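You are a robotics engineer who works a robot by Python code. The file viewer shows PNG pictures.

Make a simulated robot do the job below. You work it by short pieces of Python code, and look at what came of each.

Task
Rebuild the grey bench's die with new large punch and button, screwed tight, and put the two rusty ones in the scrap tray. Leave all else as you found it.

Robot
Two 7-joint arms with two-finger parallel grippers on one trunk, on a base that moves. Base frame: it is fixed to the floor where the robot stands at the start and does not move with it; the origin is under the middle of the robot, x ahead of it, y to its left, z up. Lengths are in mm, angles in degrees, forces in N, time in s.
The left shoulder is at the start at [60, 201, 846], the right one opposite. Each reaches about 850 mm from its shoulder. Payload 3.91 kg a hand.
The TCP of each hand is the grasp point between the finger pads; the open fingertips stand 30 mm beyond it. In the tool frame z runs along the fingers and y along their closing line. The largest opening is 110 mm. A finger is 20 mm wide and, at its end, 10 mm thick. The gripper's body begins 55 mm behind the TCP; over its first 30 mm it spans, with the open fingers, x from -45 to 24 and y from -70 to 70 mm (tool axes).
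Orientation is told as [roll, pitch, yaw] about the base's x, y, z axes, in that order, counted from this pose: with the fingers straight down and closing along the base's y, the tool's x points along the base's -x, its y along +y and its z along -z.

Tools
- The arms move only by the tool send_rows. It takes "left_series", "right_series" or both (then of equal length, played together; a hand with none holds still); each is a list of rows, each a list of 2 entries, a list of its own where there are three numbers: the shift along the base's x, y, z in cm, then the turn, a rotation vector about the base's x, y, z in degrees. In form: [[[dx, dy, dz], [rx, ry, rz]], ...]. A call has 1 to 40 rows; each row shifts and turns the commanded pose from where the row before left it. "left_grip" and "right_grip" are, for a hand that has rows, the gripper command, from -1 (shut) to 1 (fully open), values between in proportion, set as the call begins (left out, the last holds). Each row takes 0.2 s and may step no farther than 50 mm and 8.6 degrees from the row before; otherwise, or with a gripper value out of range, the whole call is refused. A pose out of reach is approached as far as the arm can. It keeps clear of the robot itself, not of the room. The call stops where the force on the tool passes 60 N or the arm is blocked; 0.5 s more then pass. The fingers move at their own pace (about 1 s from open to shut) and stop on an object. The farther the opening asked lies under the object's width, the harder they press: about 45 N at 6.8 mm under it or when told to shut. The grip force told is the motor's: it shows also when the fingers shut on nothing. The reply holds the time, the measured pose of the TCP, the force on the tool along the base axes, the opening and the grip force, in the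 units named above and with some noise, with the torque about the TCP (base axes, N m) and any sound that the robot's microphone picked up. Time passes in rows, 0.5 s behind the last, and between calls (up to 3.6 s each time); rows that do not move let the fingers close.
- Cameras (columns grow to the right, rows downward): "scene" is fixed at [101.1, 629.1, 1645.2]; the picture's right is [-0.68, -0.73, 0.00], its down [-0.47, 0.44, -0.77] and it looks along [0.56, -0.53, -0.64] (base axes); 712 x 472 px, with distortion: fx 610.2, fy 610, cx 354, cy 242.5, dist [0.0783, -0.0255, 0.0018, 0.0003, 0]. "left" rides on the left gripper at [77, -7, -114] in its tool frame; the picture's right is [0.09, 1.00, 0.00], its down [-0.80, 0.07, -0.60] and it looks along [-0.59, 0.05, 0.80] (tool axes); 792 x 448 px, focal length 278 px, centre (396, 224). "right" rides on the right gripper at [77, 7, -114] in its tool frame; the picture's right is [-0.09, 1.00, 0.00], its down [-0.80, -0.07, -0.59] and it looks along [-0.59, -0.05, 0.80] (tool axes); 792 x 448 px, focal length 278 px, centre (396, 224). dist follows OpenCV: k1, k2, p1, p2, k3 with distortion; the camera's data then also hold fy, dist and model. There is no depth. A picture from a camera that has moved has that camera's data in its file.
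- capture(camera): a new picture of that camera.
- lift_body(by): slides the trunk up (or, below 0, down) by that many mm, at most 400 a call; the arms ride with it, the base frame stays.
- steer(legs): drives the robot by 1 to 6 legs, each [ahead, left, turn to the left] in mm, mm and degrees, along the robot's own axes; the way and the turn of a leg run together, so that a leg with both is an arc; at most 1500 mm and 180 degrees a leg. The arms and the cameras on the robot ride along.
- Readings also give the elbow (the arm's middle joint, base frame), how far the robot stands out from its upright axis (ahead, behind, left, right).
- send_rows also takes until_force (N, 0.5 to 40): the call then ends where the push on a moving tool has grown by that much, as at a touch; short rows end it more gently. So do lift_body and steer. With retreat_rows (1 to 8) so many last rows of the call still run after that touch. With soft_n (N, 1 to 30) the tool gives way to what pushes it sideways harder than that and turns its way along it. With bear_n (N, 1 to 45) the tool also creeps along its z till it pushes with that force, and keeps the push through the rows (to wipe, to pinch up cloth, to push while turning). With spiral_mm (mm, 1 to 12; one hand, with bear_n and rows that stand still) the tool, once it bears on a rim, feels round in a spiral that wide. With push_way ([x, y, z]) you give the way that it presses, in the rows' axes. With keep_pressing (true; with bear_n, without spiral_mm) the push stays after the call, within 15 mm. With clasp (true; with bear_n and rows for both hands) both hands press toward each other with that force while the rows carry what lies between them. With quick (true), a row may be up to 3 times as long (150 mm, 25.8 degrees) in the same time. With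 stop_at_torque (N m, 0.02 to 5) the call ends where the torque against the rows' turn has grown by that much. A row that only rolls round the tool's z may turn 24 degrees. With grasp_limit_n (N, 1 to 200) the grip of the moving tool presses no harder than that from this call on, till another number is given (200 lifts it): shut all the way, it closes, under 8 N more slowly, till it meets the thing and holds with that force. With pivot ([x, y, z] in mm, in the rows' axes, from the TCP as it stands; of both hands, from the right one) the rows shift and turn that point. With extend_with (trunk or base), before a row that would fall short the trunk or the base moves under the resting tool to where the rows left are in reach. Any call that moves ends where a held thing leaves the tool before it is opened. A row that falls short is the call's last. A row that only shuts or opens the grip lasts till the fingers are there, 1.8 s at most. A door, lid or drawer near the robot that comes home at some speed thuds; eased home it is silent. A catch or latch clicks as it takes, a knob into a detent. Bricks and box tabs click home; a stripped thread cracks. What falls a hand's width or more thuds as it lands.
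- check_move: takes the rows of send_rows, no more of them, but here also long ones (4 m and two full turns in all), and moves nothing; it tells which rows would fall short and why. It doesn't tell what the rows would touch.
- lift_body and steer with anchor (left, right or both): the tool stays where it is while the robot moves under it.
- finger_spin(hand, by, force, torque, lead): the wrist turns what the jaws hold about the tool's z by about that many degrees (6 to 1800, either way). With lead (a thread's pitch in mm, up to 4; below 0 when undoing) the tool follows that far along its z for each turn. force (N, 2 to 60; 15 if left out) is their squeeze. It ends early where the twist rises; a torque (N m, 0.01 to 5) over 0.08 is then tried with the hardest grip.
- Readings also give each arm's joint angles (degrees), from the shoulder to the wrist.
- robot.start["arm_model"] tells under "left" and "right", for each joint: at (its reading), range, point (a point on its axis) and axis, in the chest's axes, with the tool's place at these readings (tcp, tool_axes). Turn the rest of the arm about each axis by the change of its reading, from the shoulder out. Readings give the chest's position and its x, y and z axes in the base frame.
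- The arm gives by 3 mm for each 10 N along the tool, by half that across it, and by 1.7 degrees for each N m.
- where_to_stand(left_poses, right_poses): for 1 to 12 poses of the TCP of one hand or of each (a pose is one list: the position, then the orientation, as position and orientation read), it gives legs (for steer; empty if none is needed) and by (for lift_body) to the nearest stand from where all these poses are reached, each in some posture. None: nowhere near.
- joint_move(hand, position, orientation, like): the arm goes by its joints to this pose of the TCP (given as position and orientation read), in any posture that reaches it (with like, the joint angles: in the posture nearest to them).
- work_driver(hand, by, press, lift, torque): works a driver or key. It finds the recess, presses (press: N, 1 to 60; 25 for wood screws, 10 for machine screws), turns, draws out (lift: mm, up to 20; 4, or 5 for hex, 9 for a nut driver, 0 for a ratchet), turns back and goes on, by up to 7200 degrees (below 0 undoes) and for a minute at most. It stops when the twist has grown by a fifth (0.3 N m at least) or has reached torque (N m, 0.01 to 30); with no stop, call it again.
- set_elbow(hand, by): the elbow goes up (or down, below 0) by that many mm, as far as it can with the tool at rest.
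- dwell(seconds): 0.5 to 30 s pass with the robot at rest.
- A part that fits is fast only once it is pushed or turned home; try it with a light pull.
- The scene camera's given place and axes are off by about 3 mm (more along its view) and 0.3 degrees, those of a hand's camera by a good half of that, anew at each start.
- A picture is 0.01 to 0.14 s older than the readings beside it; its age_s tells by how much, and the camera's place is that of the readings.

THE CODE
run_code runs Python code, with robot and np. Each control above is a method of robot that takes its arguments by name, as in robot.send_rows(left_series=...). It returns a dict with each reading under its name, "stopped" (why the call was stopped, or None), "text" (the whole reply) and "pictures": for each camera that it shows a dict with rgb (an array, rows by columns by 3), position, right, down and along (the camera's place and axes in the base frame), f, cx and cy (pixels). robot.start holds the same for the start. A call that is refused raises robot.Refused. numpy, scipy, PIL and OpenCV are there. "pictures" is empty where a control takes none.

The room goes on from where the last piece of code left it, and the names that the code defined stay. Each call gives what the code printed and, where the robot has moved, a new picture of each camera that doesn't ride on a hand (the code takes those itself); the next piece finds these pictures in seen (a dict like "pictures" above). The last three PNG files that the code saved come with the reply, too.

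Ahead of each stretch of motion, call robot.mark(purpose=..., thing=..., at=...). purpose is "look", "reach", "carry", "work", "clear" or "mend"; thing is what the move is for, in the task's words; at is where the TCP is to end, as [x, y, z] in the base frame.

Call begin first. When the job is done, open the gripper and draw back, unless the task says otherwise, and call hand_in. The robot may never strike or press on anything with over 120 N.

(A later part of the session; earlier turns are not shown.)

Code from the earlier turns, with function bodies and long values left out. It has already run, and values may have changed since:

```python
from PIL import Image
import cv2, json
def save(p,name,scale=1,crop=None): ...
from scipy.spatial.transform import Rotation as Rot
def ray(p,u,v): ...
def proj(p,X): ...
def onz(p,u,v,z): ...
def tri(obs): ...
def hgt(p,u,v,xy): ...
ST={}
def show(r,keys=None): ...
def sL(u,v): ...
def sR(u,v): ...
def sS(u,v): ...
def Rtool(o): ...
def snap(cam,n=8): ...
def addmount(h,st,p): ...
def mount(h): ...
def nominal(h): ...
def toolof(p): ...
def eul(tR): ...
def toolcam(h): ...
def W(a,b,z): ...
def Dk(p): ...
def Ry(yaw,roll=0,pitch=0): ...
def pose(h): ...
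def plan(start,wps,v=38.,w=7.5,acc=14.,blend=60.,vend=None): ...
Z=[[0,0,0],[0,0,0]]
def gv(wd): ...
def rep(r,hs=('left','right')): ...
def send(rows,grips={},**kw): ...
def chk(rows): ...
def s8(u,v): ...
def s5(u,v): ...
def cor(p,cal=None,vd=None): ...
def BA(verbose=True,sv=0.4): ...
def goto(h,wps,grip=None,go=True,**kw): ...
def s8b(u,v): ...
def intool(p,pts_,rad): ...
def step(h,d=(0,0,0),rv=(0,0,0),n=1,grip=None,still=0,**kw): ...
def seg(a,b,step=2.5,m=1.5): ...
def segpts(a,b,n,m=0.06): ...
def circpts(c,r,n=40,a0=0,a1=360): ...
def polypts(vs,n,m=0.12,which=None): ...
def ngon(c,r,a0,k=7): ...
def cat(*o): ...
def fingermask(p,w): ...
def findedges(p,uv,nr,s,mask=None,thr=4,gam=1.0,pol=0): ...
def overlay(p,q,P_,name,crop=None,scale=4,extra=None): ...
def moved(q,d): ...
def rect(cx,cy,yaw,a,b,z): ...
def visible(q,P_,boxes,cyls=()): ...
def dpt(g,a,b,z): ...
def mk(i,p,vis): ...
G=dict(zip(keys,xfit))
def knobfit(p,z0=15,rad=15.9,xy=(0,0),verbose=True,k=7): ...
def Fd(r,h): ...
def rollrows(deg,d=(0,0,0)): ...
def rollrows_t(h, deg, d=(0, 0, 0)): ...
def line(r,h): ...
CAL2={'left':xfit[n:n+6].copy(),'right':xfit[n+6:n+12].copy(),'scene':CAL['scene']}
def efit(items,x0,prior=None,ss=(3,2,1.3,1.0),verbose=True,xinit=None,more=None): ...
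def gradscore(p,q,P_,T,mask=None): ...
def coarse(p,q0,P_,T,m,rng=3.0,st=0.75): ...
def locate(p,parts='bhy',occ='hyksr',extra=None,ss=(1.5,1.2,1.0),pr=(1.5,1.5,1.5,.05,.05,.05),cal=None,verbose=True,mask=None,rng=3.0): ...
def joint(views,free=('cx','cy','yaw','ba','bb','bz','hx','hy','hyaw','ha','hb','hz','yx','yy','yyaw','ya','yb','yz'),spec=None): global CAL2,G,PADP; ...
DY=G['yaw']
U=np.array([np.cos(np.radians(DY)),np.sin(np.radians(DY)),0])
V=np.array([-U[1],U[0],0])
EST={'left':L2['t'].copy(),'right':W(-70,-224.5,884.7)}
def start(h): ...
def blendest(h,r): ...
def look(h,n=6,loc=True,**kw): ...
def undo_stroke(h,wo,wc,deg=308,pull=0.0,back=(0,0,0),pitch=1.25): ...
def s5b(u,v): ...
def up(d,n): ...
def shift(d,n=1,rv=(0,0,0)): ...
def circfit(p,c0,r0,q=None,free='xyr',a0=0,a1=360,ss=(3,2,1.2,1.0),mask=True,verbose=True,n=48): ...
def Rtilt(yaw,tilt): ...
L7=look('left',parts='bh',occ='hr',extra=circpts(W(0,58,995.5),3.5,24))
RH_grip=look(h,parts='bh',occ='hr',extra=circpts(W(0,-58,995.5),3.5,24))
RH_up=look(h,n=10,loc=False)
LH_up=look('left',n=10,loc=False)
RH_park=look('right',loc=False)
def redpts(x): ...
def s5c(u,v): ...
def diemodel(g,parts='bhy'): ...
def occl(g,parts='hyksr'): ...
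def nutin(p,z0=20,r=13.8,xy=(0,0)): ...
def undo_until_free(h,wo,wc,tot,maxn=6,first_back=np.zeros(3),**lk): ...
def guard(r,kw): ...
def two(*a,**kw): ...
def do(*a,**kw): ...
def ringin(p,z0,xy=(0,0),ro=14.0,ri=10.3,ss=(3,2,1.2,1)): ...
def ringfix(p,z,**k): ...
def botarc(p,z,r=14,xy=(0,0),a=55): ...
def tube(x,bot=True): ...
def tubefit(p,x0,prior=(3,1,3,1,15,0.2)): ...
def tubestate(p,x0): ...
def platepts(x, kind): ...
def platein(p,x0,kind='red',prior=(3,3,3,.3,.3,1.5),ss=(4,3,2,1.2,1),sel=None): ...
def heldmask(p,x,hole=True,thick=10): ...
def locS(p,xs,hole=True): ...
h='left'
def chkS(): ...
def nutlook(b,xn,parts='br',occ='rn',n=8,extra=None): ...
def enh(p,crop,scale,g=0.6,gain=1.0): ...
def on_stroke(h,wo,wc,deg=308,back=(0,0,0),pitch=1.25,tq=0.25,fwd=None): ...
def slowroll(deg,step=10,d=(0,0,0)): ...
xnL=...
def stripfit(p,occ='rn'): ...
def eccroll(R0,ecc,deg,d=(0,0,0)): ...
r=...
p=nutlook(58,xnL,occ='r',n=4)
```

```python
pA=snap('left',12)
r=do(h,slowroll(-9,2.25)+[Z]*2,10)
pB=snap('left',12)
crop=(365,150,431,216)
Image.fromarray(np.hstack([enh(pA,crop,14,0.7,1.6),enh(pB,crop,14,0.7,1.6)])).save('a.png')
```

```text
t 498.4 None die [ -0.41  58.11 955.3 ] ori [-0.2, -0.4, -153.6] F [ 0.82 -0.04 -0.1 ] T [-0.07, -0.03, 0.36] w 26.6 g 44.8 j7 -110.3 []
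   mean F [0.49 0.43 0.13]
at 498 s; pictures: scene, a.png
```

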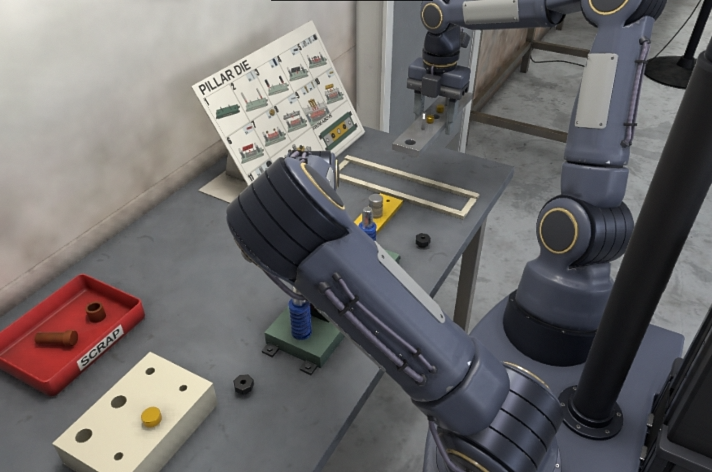

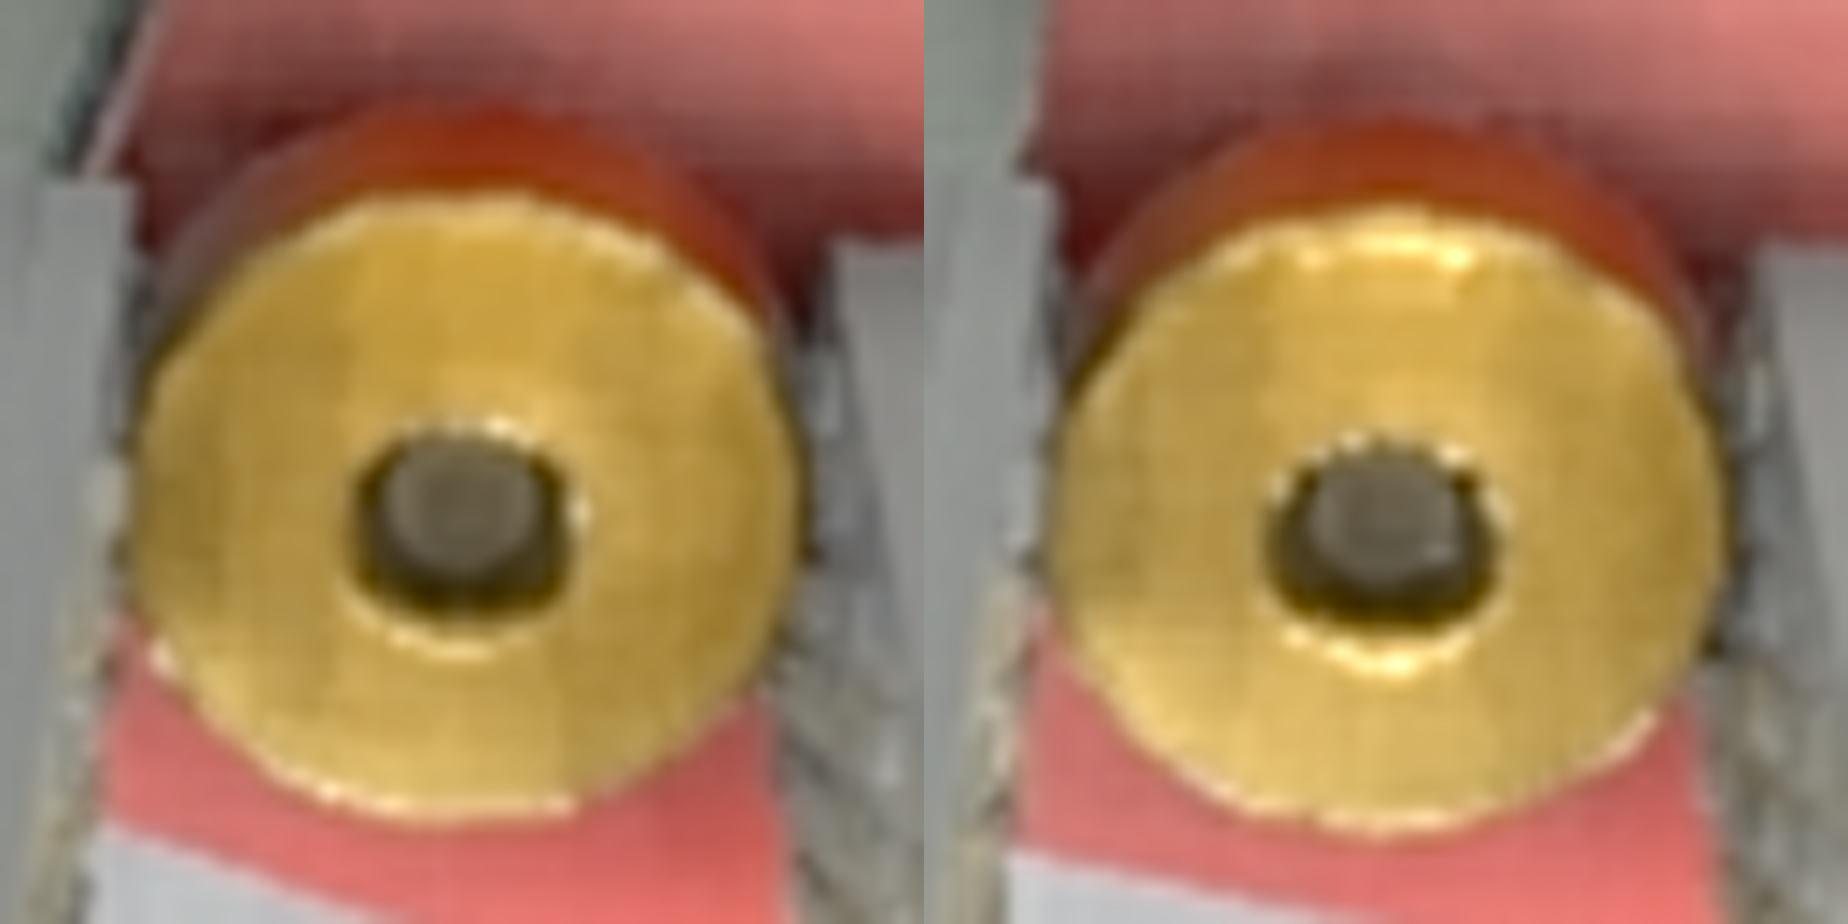

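```python
p=nutlook(58,xnL,occ='r',n=4)
robot.mark(purpose='clear',thing='brass nut',at=W(50,250,1070).tolist())
r=do(h,[Z]*2+up(14,1),44)
pr0=snap('right',8)
print('slip check',np.abs(pr0['flt'][60:240,330:450]-RH_park['flt'][60:240,330:450]).mean())
robot.mark(purpose='carry',thing='punch holder plate',at=W(0,0,965.2).tolist())
wl=[(W(0,58,1035),Ry(-160),25),(W(50,250,1070),Ry(-185))]
wr=[(W(0,0,1060),Ry(DY+90),20),(W(0,0,1018),Ry(DY+90))]
rows=two(wr,wl,go=False,pl=dict(v=32),pr=dict(v=26,acc=7),dr=2)
r=two(wr,wl,pl=dict(v=32),pr=dict(v=26,acc=7),dr=2)
PL=snap('left',8); PL['w']=ST['left_grip_width']; PR=snap('right',8); PR['w']=ST['right_grip_width']
save(PL,'a.png',1.6); save(PR,'b.png',1.6)
```

```text
located n 214 med 0.112 d [ 2.42 -0.38 -0.35  0.    0.05  0.03] sd [0.04 0.04 0.06] tool die [  0.5   58.18 954.02] [  -0.24   -0.48 -153.52]
nut in tool [ 0.82  0.11 19.8  13.68] top [  1.15  58.26 934.21] bottom [  1.02  58.3  919.22]
 t 499.9 None die [ -1.26  58.06 970.3 ] ori [-0.2, -0.4, -154.1] F [0.05 0.51 0.  ] T [0.01, -0.05, 0.01] w 43.8 g 0.1 j7 -111.3 []
slip check 5.3913774
{'right': 22, 'left': 11}
22 rows: every row is in reach
t 505.5 stopped: None ["left joints allow a turn about the tool's z of: [0.0, -360.0]", "right joints allow a turn about the tool's z of: [290.0, -160.0]"]
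  right pos [698.8, 105.0, 1016.9] die [  -0.63    0.53 1016.9 ] ori [0.0, 0.1, 107.1] F(die) [ -0.24  -0.45 -15.5 ] T [-0.01, -0.01, 0.01] w 56.0 g 44.8 
     j [-10.2, 31.1, 26.8, 97.6, -32.0, 69.8, -39.3] elb [584.2, -165.5, 1330.5]
  left pos [673.0, 357.2, 1070.7] die [  48.8   249.18 1070.7 ] ori [0.3, 0.2, 175.0] F(die) [-0.16  0.15 -0.1 ] T [0.0, 0.01, 0.03] w 43.8 g 0.0 
     j [22.5, 26.9, 46.7, 87.9, -37.9, 83.2, -172.2] elb [367.5, 427.9, 1310.0]
    right est [  -0.   -0. 1018.] cam-pose die [   0.99   -0.83 1017.46] [  0.01  -0.05 107.05]
    left est [  50.  250. 1070.] cam-pose die [  47.42  249.2  1070.65] [  0.3    0.21 174.98]
at 506 s; pictures: scene, a.png, b.png
```

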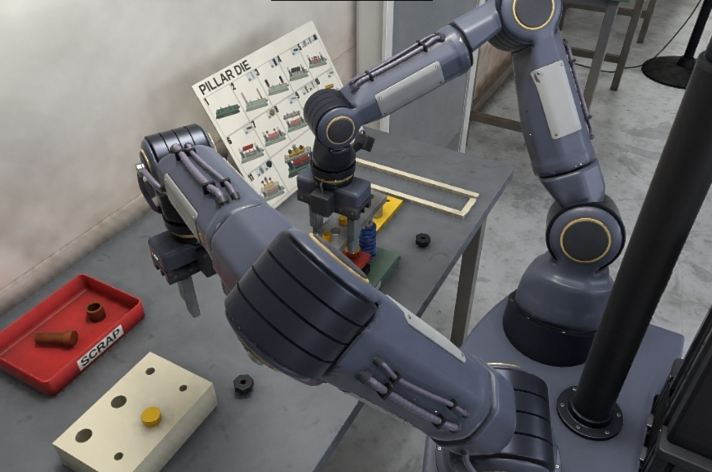

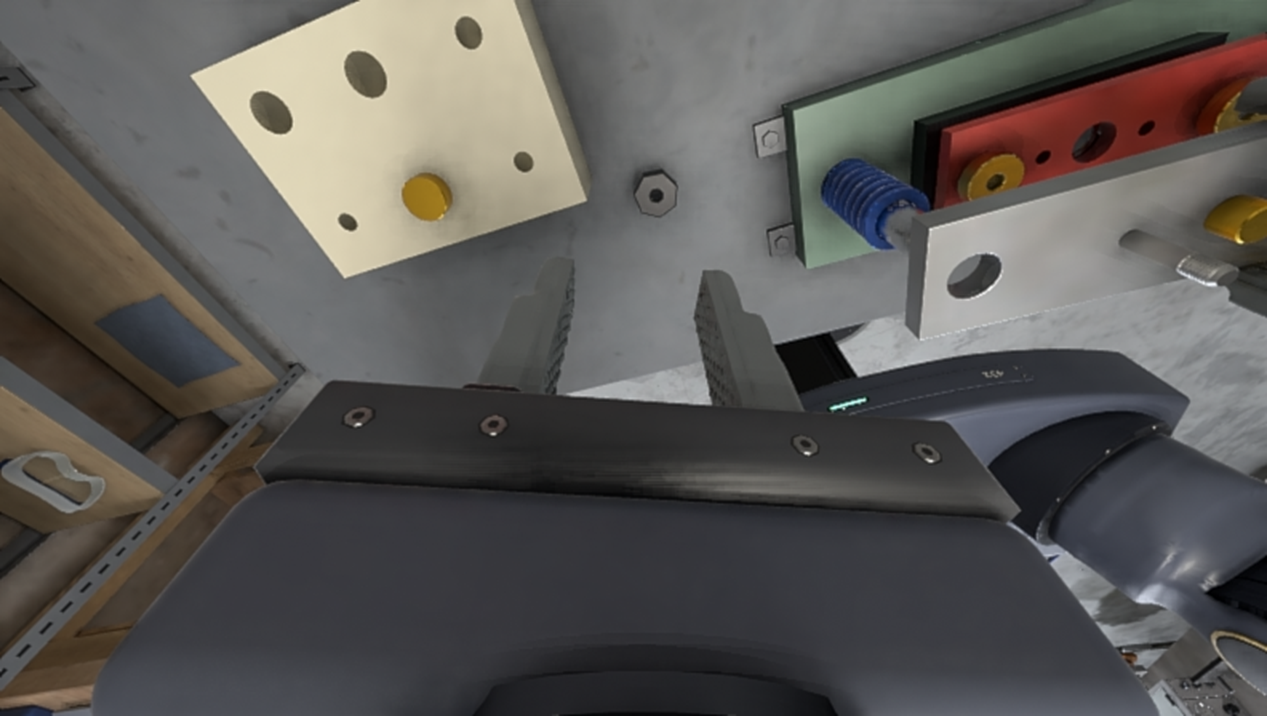

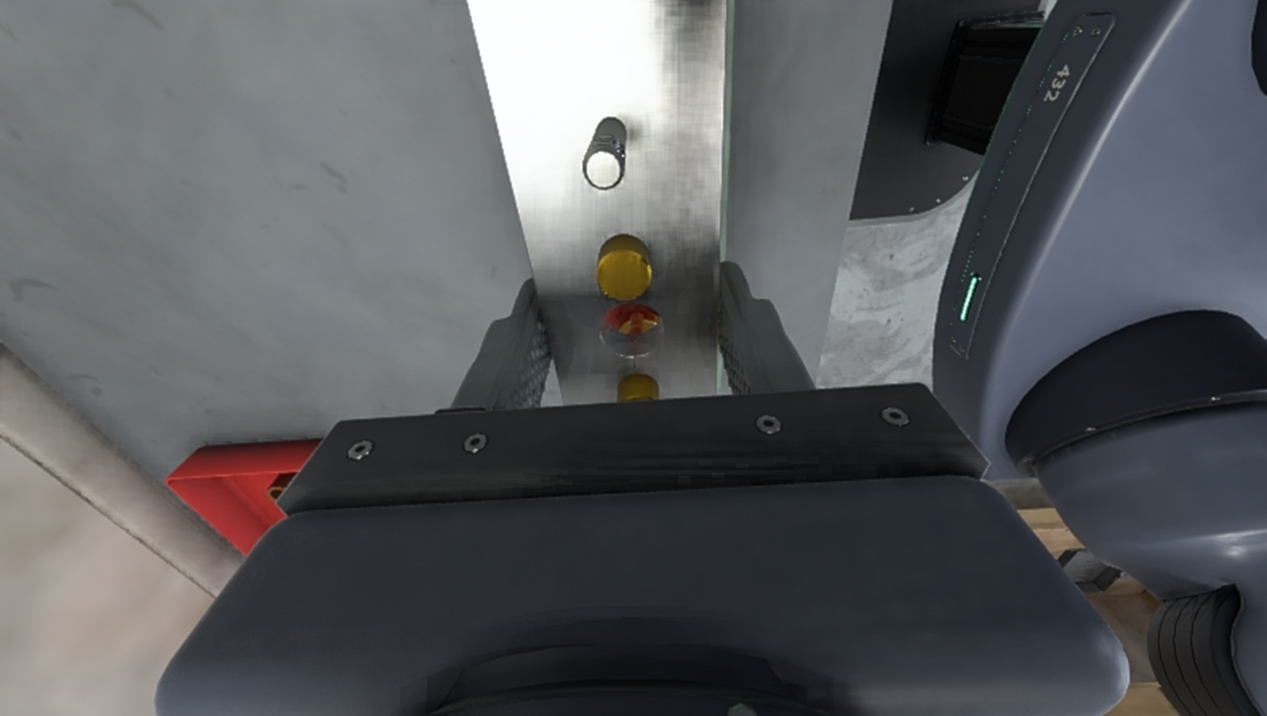

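```python
def holdfit(p,z0,x0=(0,0),verbose=True,zp=2.0):
    def geo(x):
        c=W(x[0],x[1],x[2]); R_=Rot.from_euler('z',DY+x[3],degrees=True).as_matrix()
        o=[polypts([np.array(v,float) for v in([-G['ha'],-G['hb'],0],[G['ha'],-G['hb'],0],[G['ha'],G['hb'],0],[-G['ha'],G['hb'],0])],[16,90,16,90],0.02),circpts([0,115,0],x[4],40)]
        P_,T=cat(*o); k=P_[:,1]>25; 
        # lower edges on the sides that face the camera
        o2=cat(*[polypts([np.array(v,float) for v in([-G['ha'],-G['hb'],-14.7],[G['ha'],-G['hb'],-14.7],[G['ha'],G['hb'],-14.7],[-G['ha'],G['hb'],-14.7])],[16,90,16,90],0.02)])
        k2=(o2[0][:,1]>25)&(o2[0][:,0]>-G['ha']+0.5)
        return c+np.r_[P_[k],o2[0][k2]]@R_.T,np.r_[T[k],o2[1][k2]]@R_.T
    x=efit([(p,lambda x:(p['q'],*geo(x)),None)],[*x0,z0,0,10.3],[3,3,zp,0.3,0.3],ss=(4,3,2,1.2,1),verbose=verbose)
    p['hg']=geo(x)[0][efit.dat[0][2]]; return x
def locL(p,zt):
    q0=cor(p,CAL2); m=np.zeros((448,792),np.uint8)
    B=np.array([W(a,b,z) for a in(-32,32) for b in(-30,139) for z in(zt+2,zt-18)])
    cv2.fillConvexPoly(m,cv2.convexHull(np.round(proj(q0,B)).astype(np.int32)),1)
    locate(p,parts='br',occ='rn',mask=m,rng=3.75)
LH_up['w']=LH_up.get('w',44)
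locL(LH_up,1005); xu=holdfit(LH_up,1005)
locL(PL,1012.5); xh=holdfit(PL,1012.5); EST['left']=PL['t'].copy()
overlay(PL,PL['q'],np.r_[PL['used'],PL['hg']],'a.png',(460,0,792,230),5)
overlay(LH_up,LH_up['q'],np.r_[LH_up['used'],LH_up['hg']],'b.png',(460,0,792,230),5)
```

```text
located n 118 med 0.071 d [ 1.25  0.12 -1.25  0.04 -0.03  0.03] sd [0.19 0.16 0.24] tool die [  51.37  251.   1069.2 ] [  0.03   0.22 175.  ]
efit n [179] med 0.19 x [  -0.31   -1.45 1003.33    0.06   10.47] sd [0.13 0.14 0.23 0.04 0.05]
located n 132 med 0.071 d [ 1.74  0.29 -1.09  0.02  0.07  0.1 ] sd [0.19 0.15 0.23] tool die [  49.16  248.96 1069.56] [  0.28   0.15 175.08]
efit n [180] med 0.21 x [  -1.48   -1.84 1010.76    0.2    10.47] sd [0.12 0.12 0.19 0.05 0.05]
at 506 s; pictures: a.png, b.png
```

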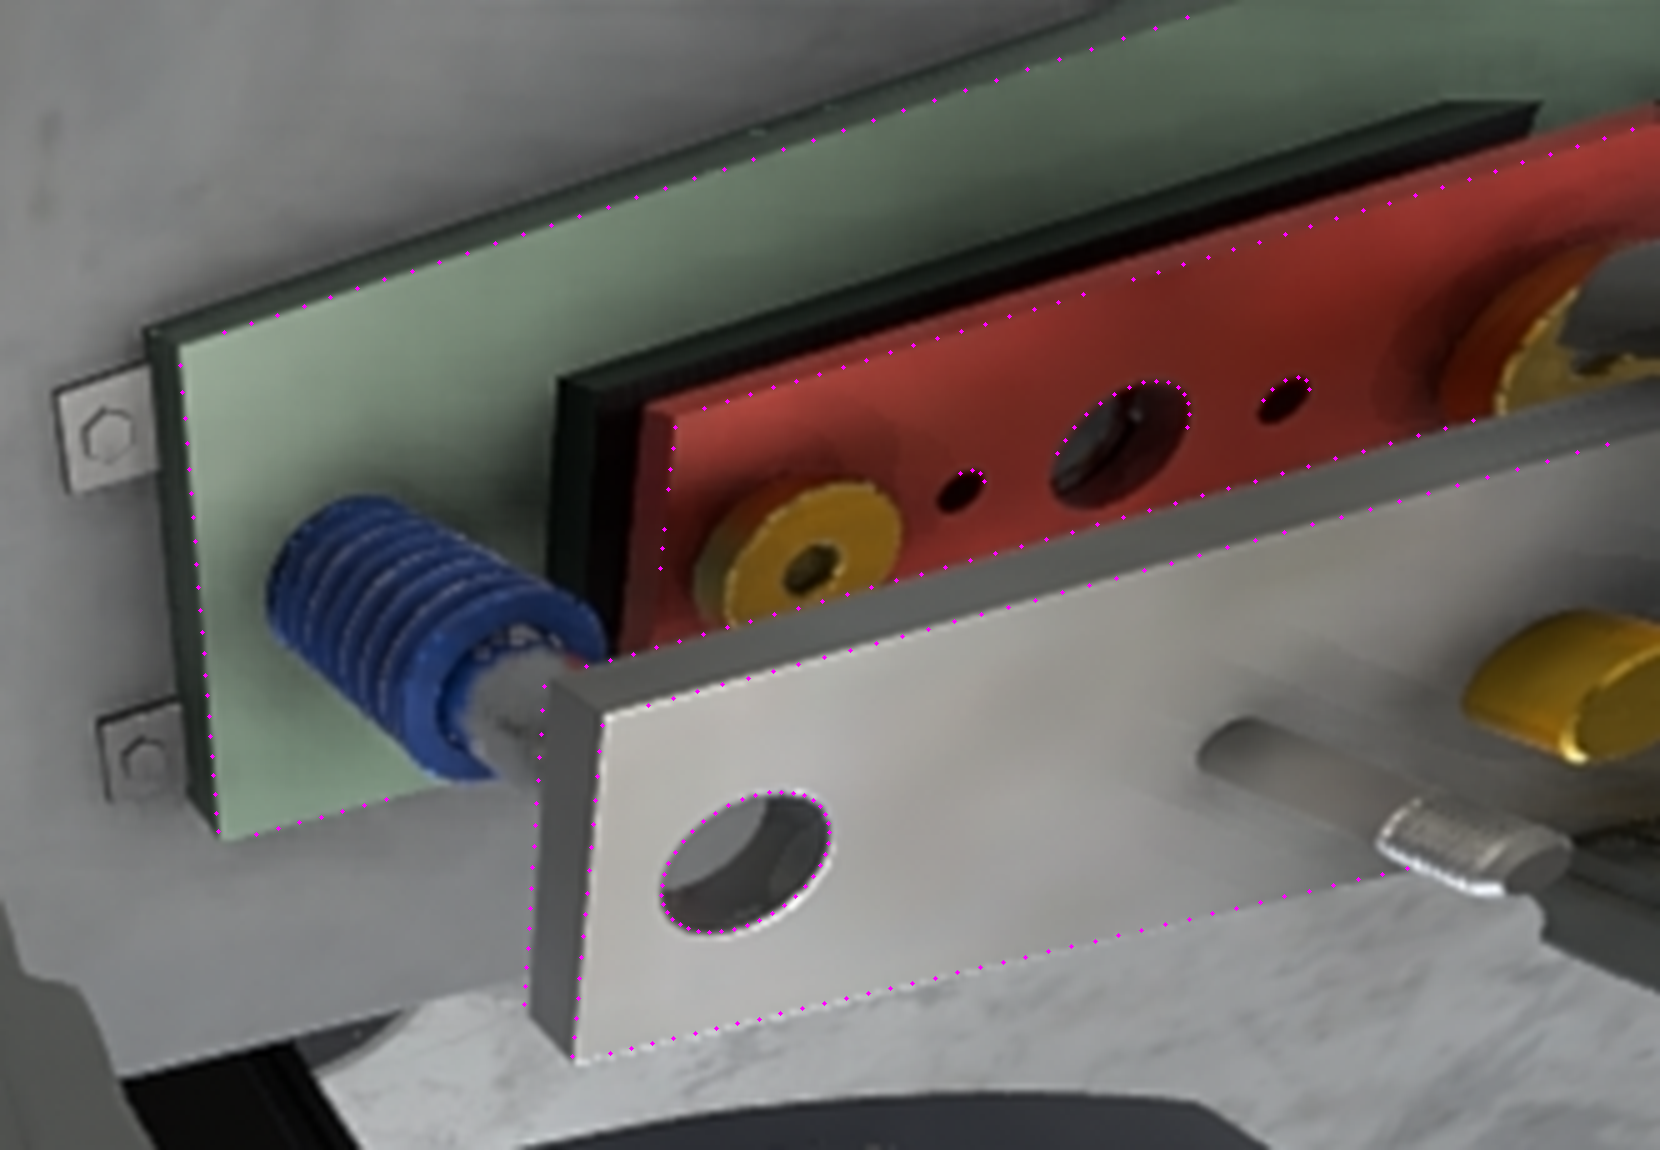

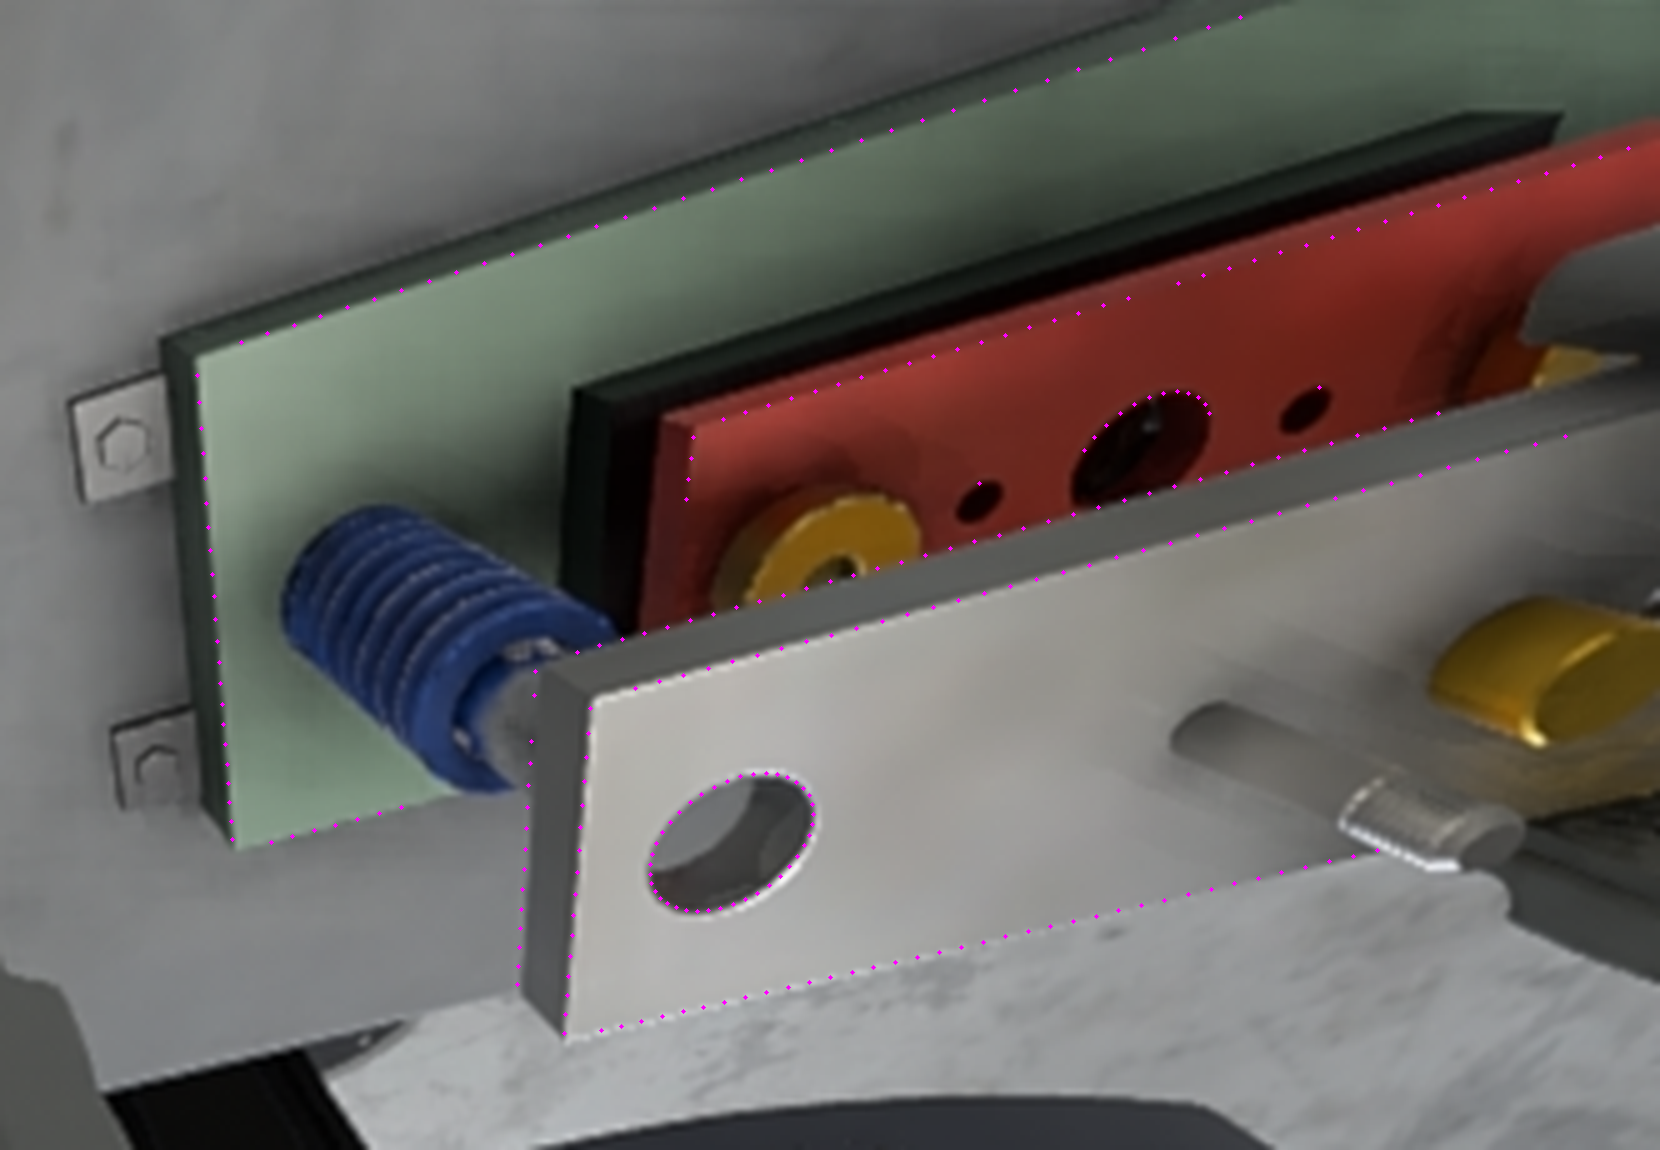

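```python
L7c=dict(L7); locate(L7c,parts='b',occ='hr',rng=3.0); x7=holdfit(L7c,960.2); x7=holdfit(L7c,960.2,zp=0.01)
for pp,z in ((LH_up,1004.5),(PL,1012.0)):
    pc=dict(pp); q0=cor(pp,CAL2); m=np.zeros((448,792),np.uint8)
    B=np.array([W(a,b,zz) for a in(-32,32) for b in(-30,139) for zz in(z+2,z-18)])
    cv2.fillConvexPoly(m,cv2.convexHull(np.round(proj(q0,B)).astype(np.int32)),1)
    locate(pc,parts='b',occ='r',mask=m,rng=3.0); holdfit(pc,z,zp=0.01); holdfit(pc,z)
qr=cor(toolcam('right'))
def holdin(p):
    def geo(x):
        R_=Rot.from_rotvec(np.radians(x[3:6])).as_matrix()
        e=polypts([np.array(v,float) for v in([-135,-G['ha'],0],[135,-G['ha'],0],[135,G['ha'],0],[-135,G['ha'],0])],[120,4,120,4],0.02)
        P_,T=cat(e,circpts([0,0,0],10.3,30),circpts([58,0,-35.3],3.3,24))
        return x[:3]+P_@R_.T,T@R_.T
    return efit([(p,lambda x:(qr,*geo(x)),fingermask(p,56))],[0,0,5,0,0,0],[2,2,2,1,1,1],ss=(3,2,1.2,1))
for pp in (RH_grip,RH_up,PR): holdin(pp)
Image.fromarray(np.vstack([RH_up['rgb'],PR['rgb']])).resize((1346,1523)).save('a.png')
```

```text
located n 63 med 0.061 d [ 1.3   0.21 -1.09  0.02 -0.    0.06] sd [0.21 0.23 0.48] tool die [  51.23  251.05 1069.36] [  0.06   0.2  175.01]
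efit n [179] med 0.143 x [  0.8    0.84 961.97   0.02  11.04] sd [0.12 0.1  0.21 0.05 0.06]
efit n [179] med 0.204 x [  0.03   0.07 960.2    0.05  11.04] sd [0.07 0.05 0.01 0.05 0.06]
located n 64 med 0.074 d [ 1.32  0.26 -1.06  0.02 -0.    0.05] sd [0.21 0.22 0.45] tool die [  51.48  251.12 1069.39] [  0.05   0.2  175.02]
efit n [179] med 0.2 x [   0.35   -0.75 1004.5     0.08   10.45] sd [0.07 0.04 0.01 0.04 0.04]
efit n [179] med 0.184 x [  -0.17   -1.39 1003.52    0.08   10.48] sd [0.13 0.14 0.23 0.04 0.05]
located n 63 med 0.058 d [ 1.65  0.45 -0.83  0.01 -0.01  0.05] sd [0.21 0.22 0.42] tool die [  49.12  249.15 1069.82] [  0.28   0.22 175.02]
efit n [180] med 0.21 x [  -1.22   -1.07 1012.      0.07   10.37] sd [0.07 0.04 0.01 0.04 0.05]
efit n [180] med 0.198 x [  -1.74   -1.66 1011.      0.13   10.47] sd [0.12 0.12 0.19 0.04 0.05]
efit n [120] med 0.099 x [-0.04 -0.05  4.98 -0.12 -0.13 -0.1 ] sd [0.04 0.03 0.07 0.06 0.05 0.03]
efit n [118] med 0.125 x [ 0.04  0.03  5.05 -0.13 -0.05 -0.2 ] sd [0.04 0.03 0.07 0.06 0.05 0.03]
efit n [117] med 0.144 x [ 0.    0.07  5.1  -0.02 -0.14 -0.23] sd [0.05 0.03 0.07 0.07 0.05 0.03]
at 506 s; pictures: a.png
```

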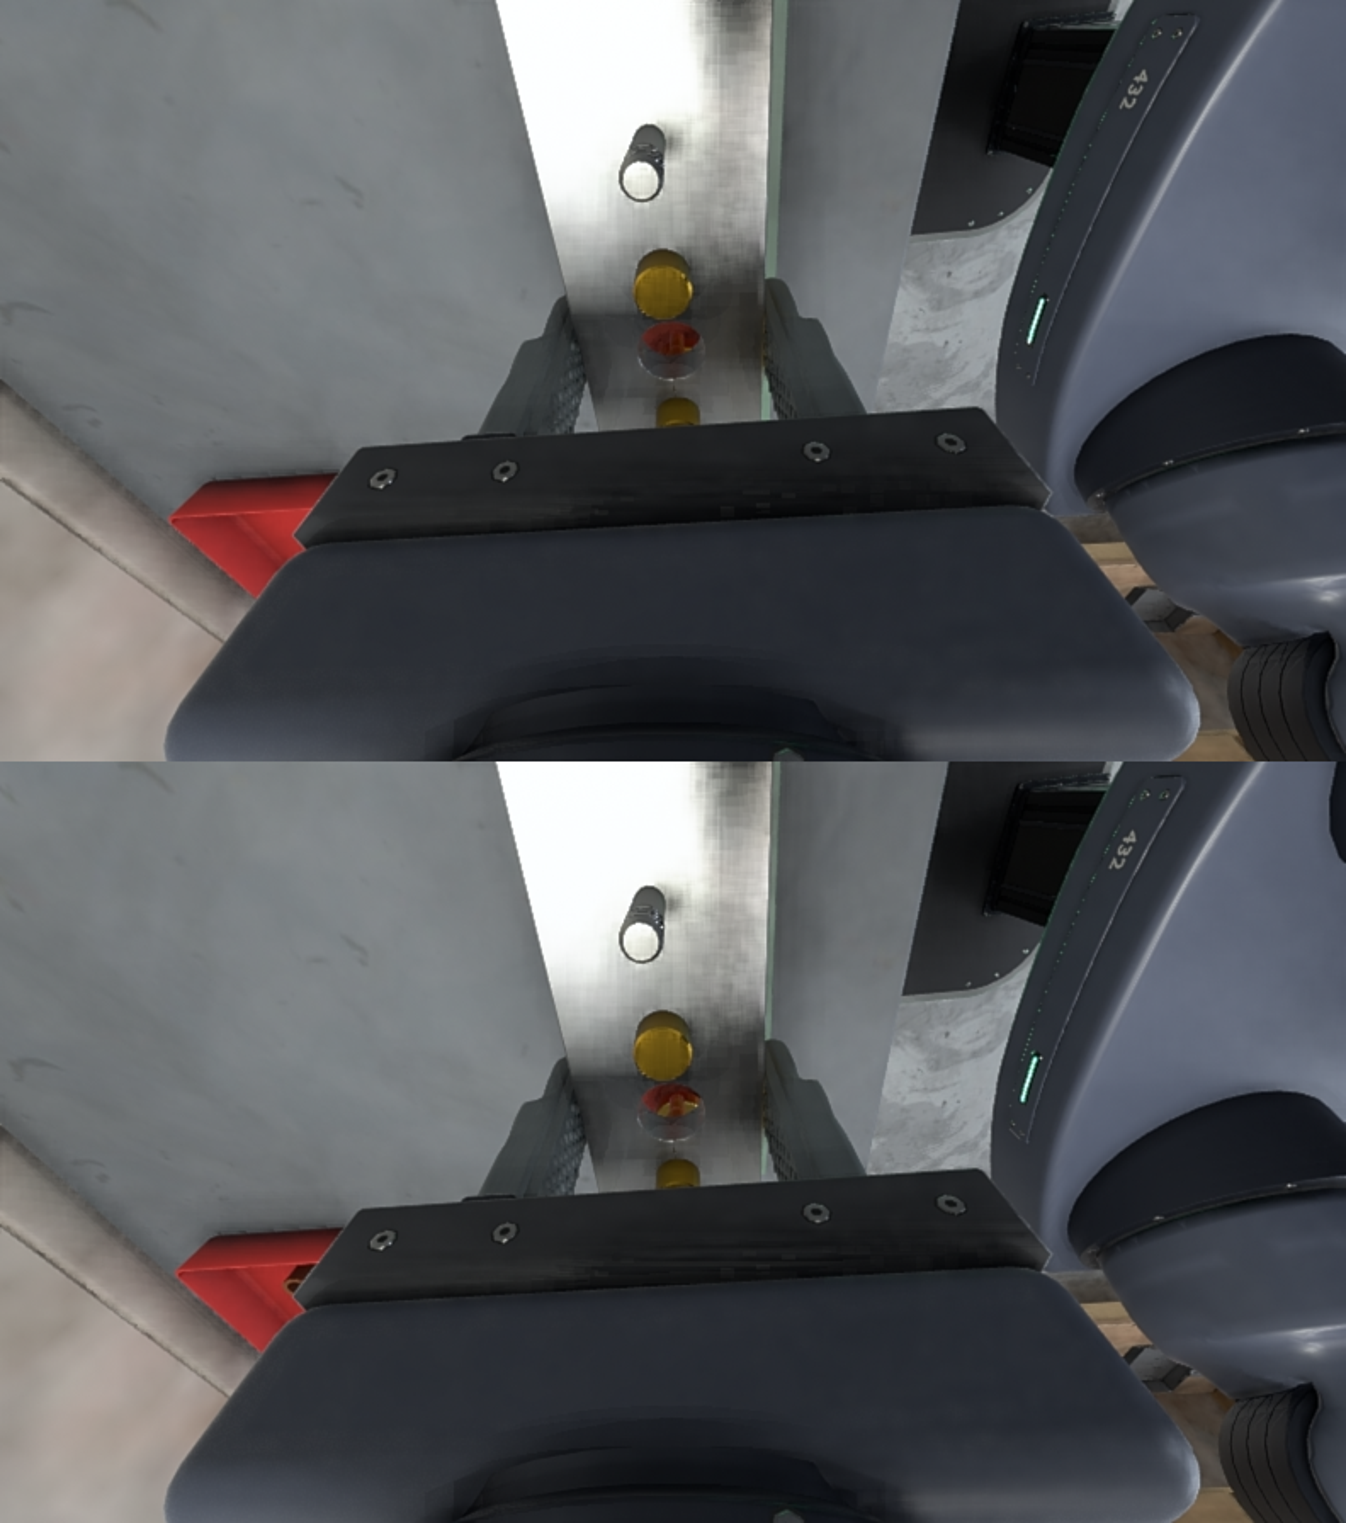

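```python
h='right'
r=do(h,shift(1.3*U+1.0*V+np.array([0,0,-10]),3,(0,0,-0.05)))
def chkH(z):
    PL=snap('left',6); PL['w']=ST['left_grip_width']
    q0=cor(PL,CAL2); m=np.zeros((448,792),np.uint8)
    B=np.array([W(a,b,zz) for a in(-32,32) for b in(-30,139) for zz in(z+2,z-18)])
    cv2.fillConvexPoly(m,cv2.convexHull(np.round(proj(q0,B)).astype(np.int32)),1)
    locate(PL,parts='b',occ='r',mask=m,rng=3.0,verbose=False); a=holdfit(PL,z,zp=0.01); b=holdfit(PL,z)
    overlay(PL,PL['q'],np.r_[PL['used'],PL['hg']],'a.png',(460,0,792,230),5); return PL
PL2=chkH(1002.0); print(Dk(pose('right')[0]))
```

```text
t 506.6 None die [   0.15    2.07 1008.6 ] ori [0.1, 0.1, 107.1] F [ -0.17  -0.89 -16.2 ] T [-0.02, -0.01, 0.01] w 56.0 g 45.1 j7 -38.9 []
efit n [180] med 0.203 x [   0.08    0.01 1002.      0.08   10.4 ] sd [0.07 0.04 0.01 0.04 0.05]
efit n [180] med 0.202 x [   0.11    0.04 1002.07    0.07   10.39] sd [0.13 0.13 0.22 0.04 0.05]
[   1.36    1.7  1008.66]
at 507 s; pictures: scene, a.png
```

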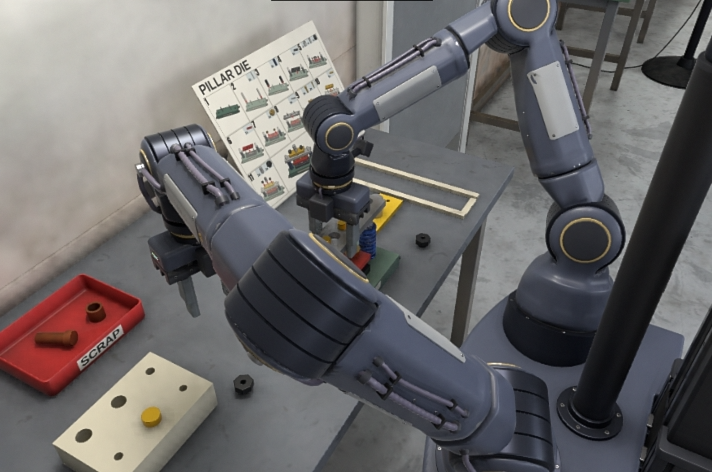

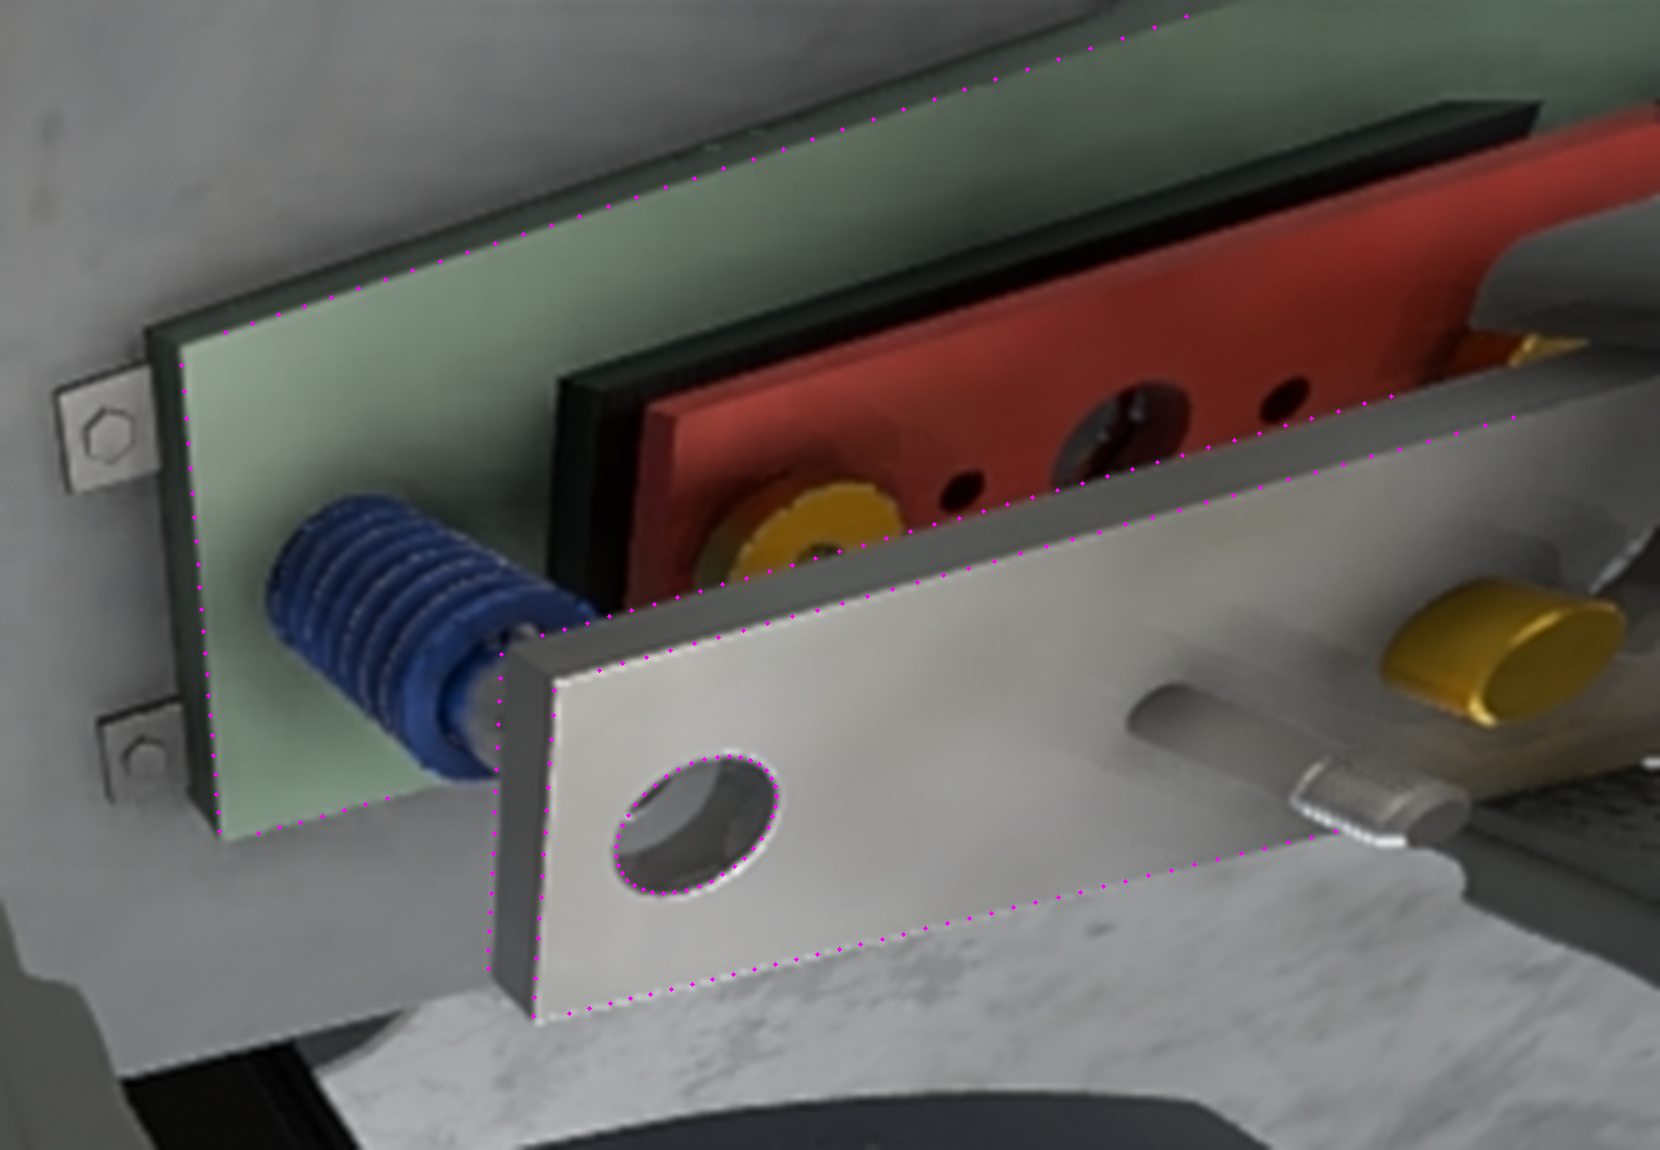

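```python
EST['right']=W(0.1,0,1007)
r=do(h,up(-8,4)+up(-22,7),until_force=8)
PL3=chkH(1002.0-(1007-EST['right'][2]))
PR=snap('right',6); PR['w']=56; holdin(PR); save(PR,'b.png',1.6)
```

```text
t 509.1 None die [ -0.61   0.95 979.4 ] ori [0.1, 0.1, 107.1] F [ -0.53  -0.36 -16.3 ] T [0.03, 0.0, -0.02] w 56.0 g 44.4 j7 -37.6 []
efit n [173] med 0.186 x [ -0.14  -0.78 972.     0.04  10.52] sd [0.07 0.04 0.01 0.05 0.06]
efit n [173] med 0.153 x [  1.37   0.76 975.46   0.05  10.9 ] sd [0.11 0.1  0.19 0.04 0.06]
efit n [120] med 0.115 x [ 0.02 -0.    5.02 -0.04 -0.13 -0.15] sd [0.04 0.03 0.07 0.06 0.05 0.03]
at 509 s; pictures: scene, a.png, b.png
```

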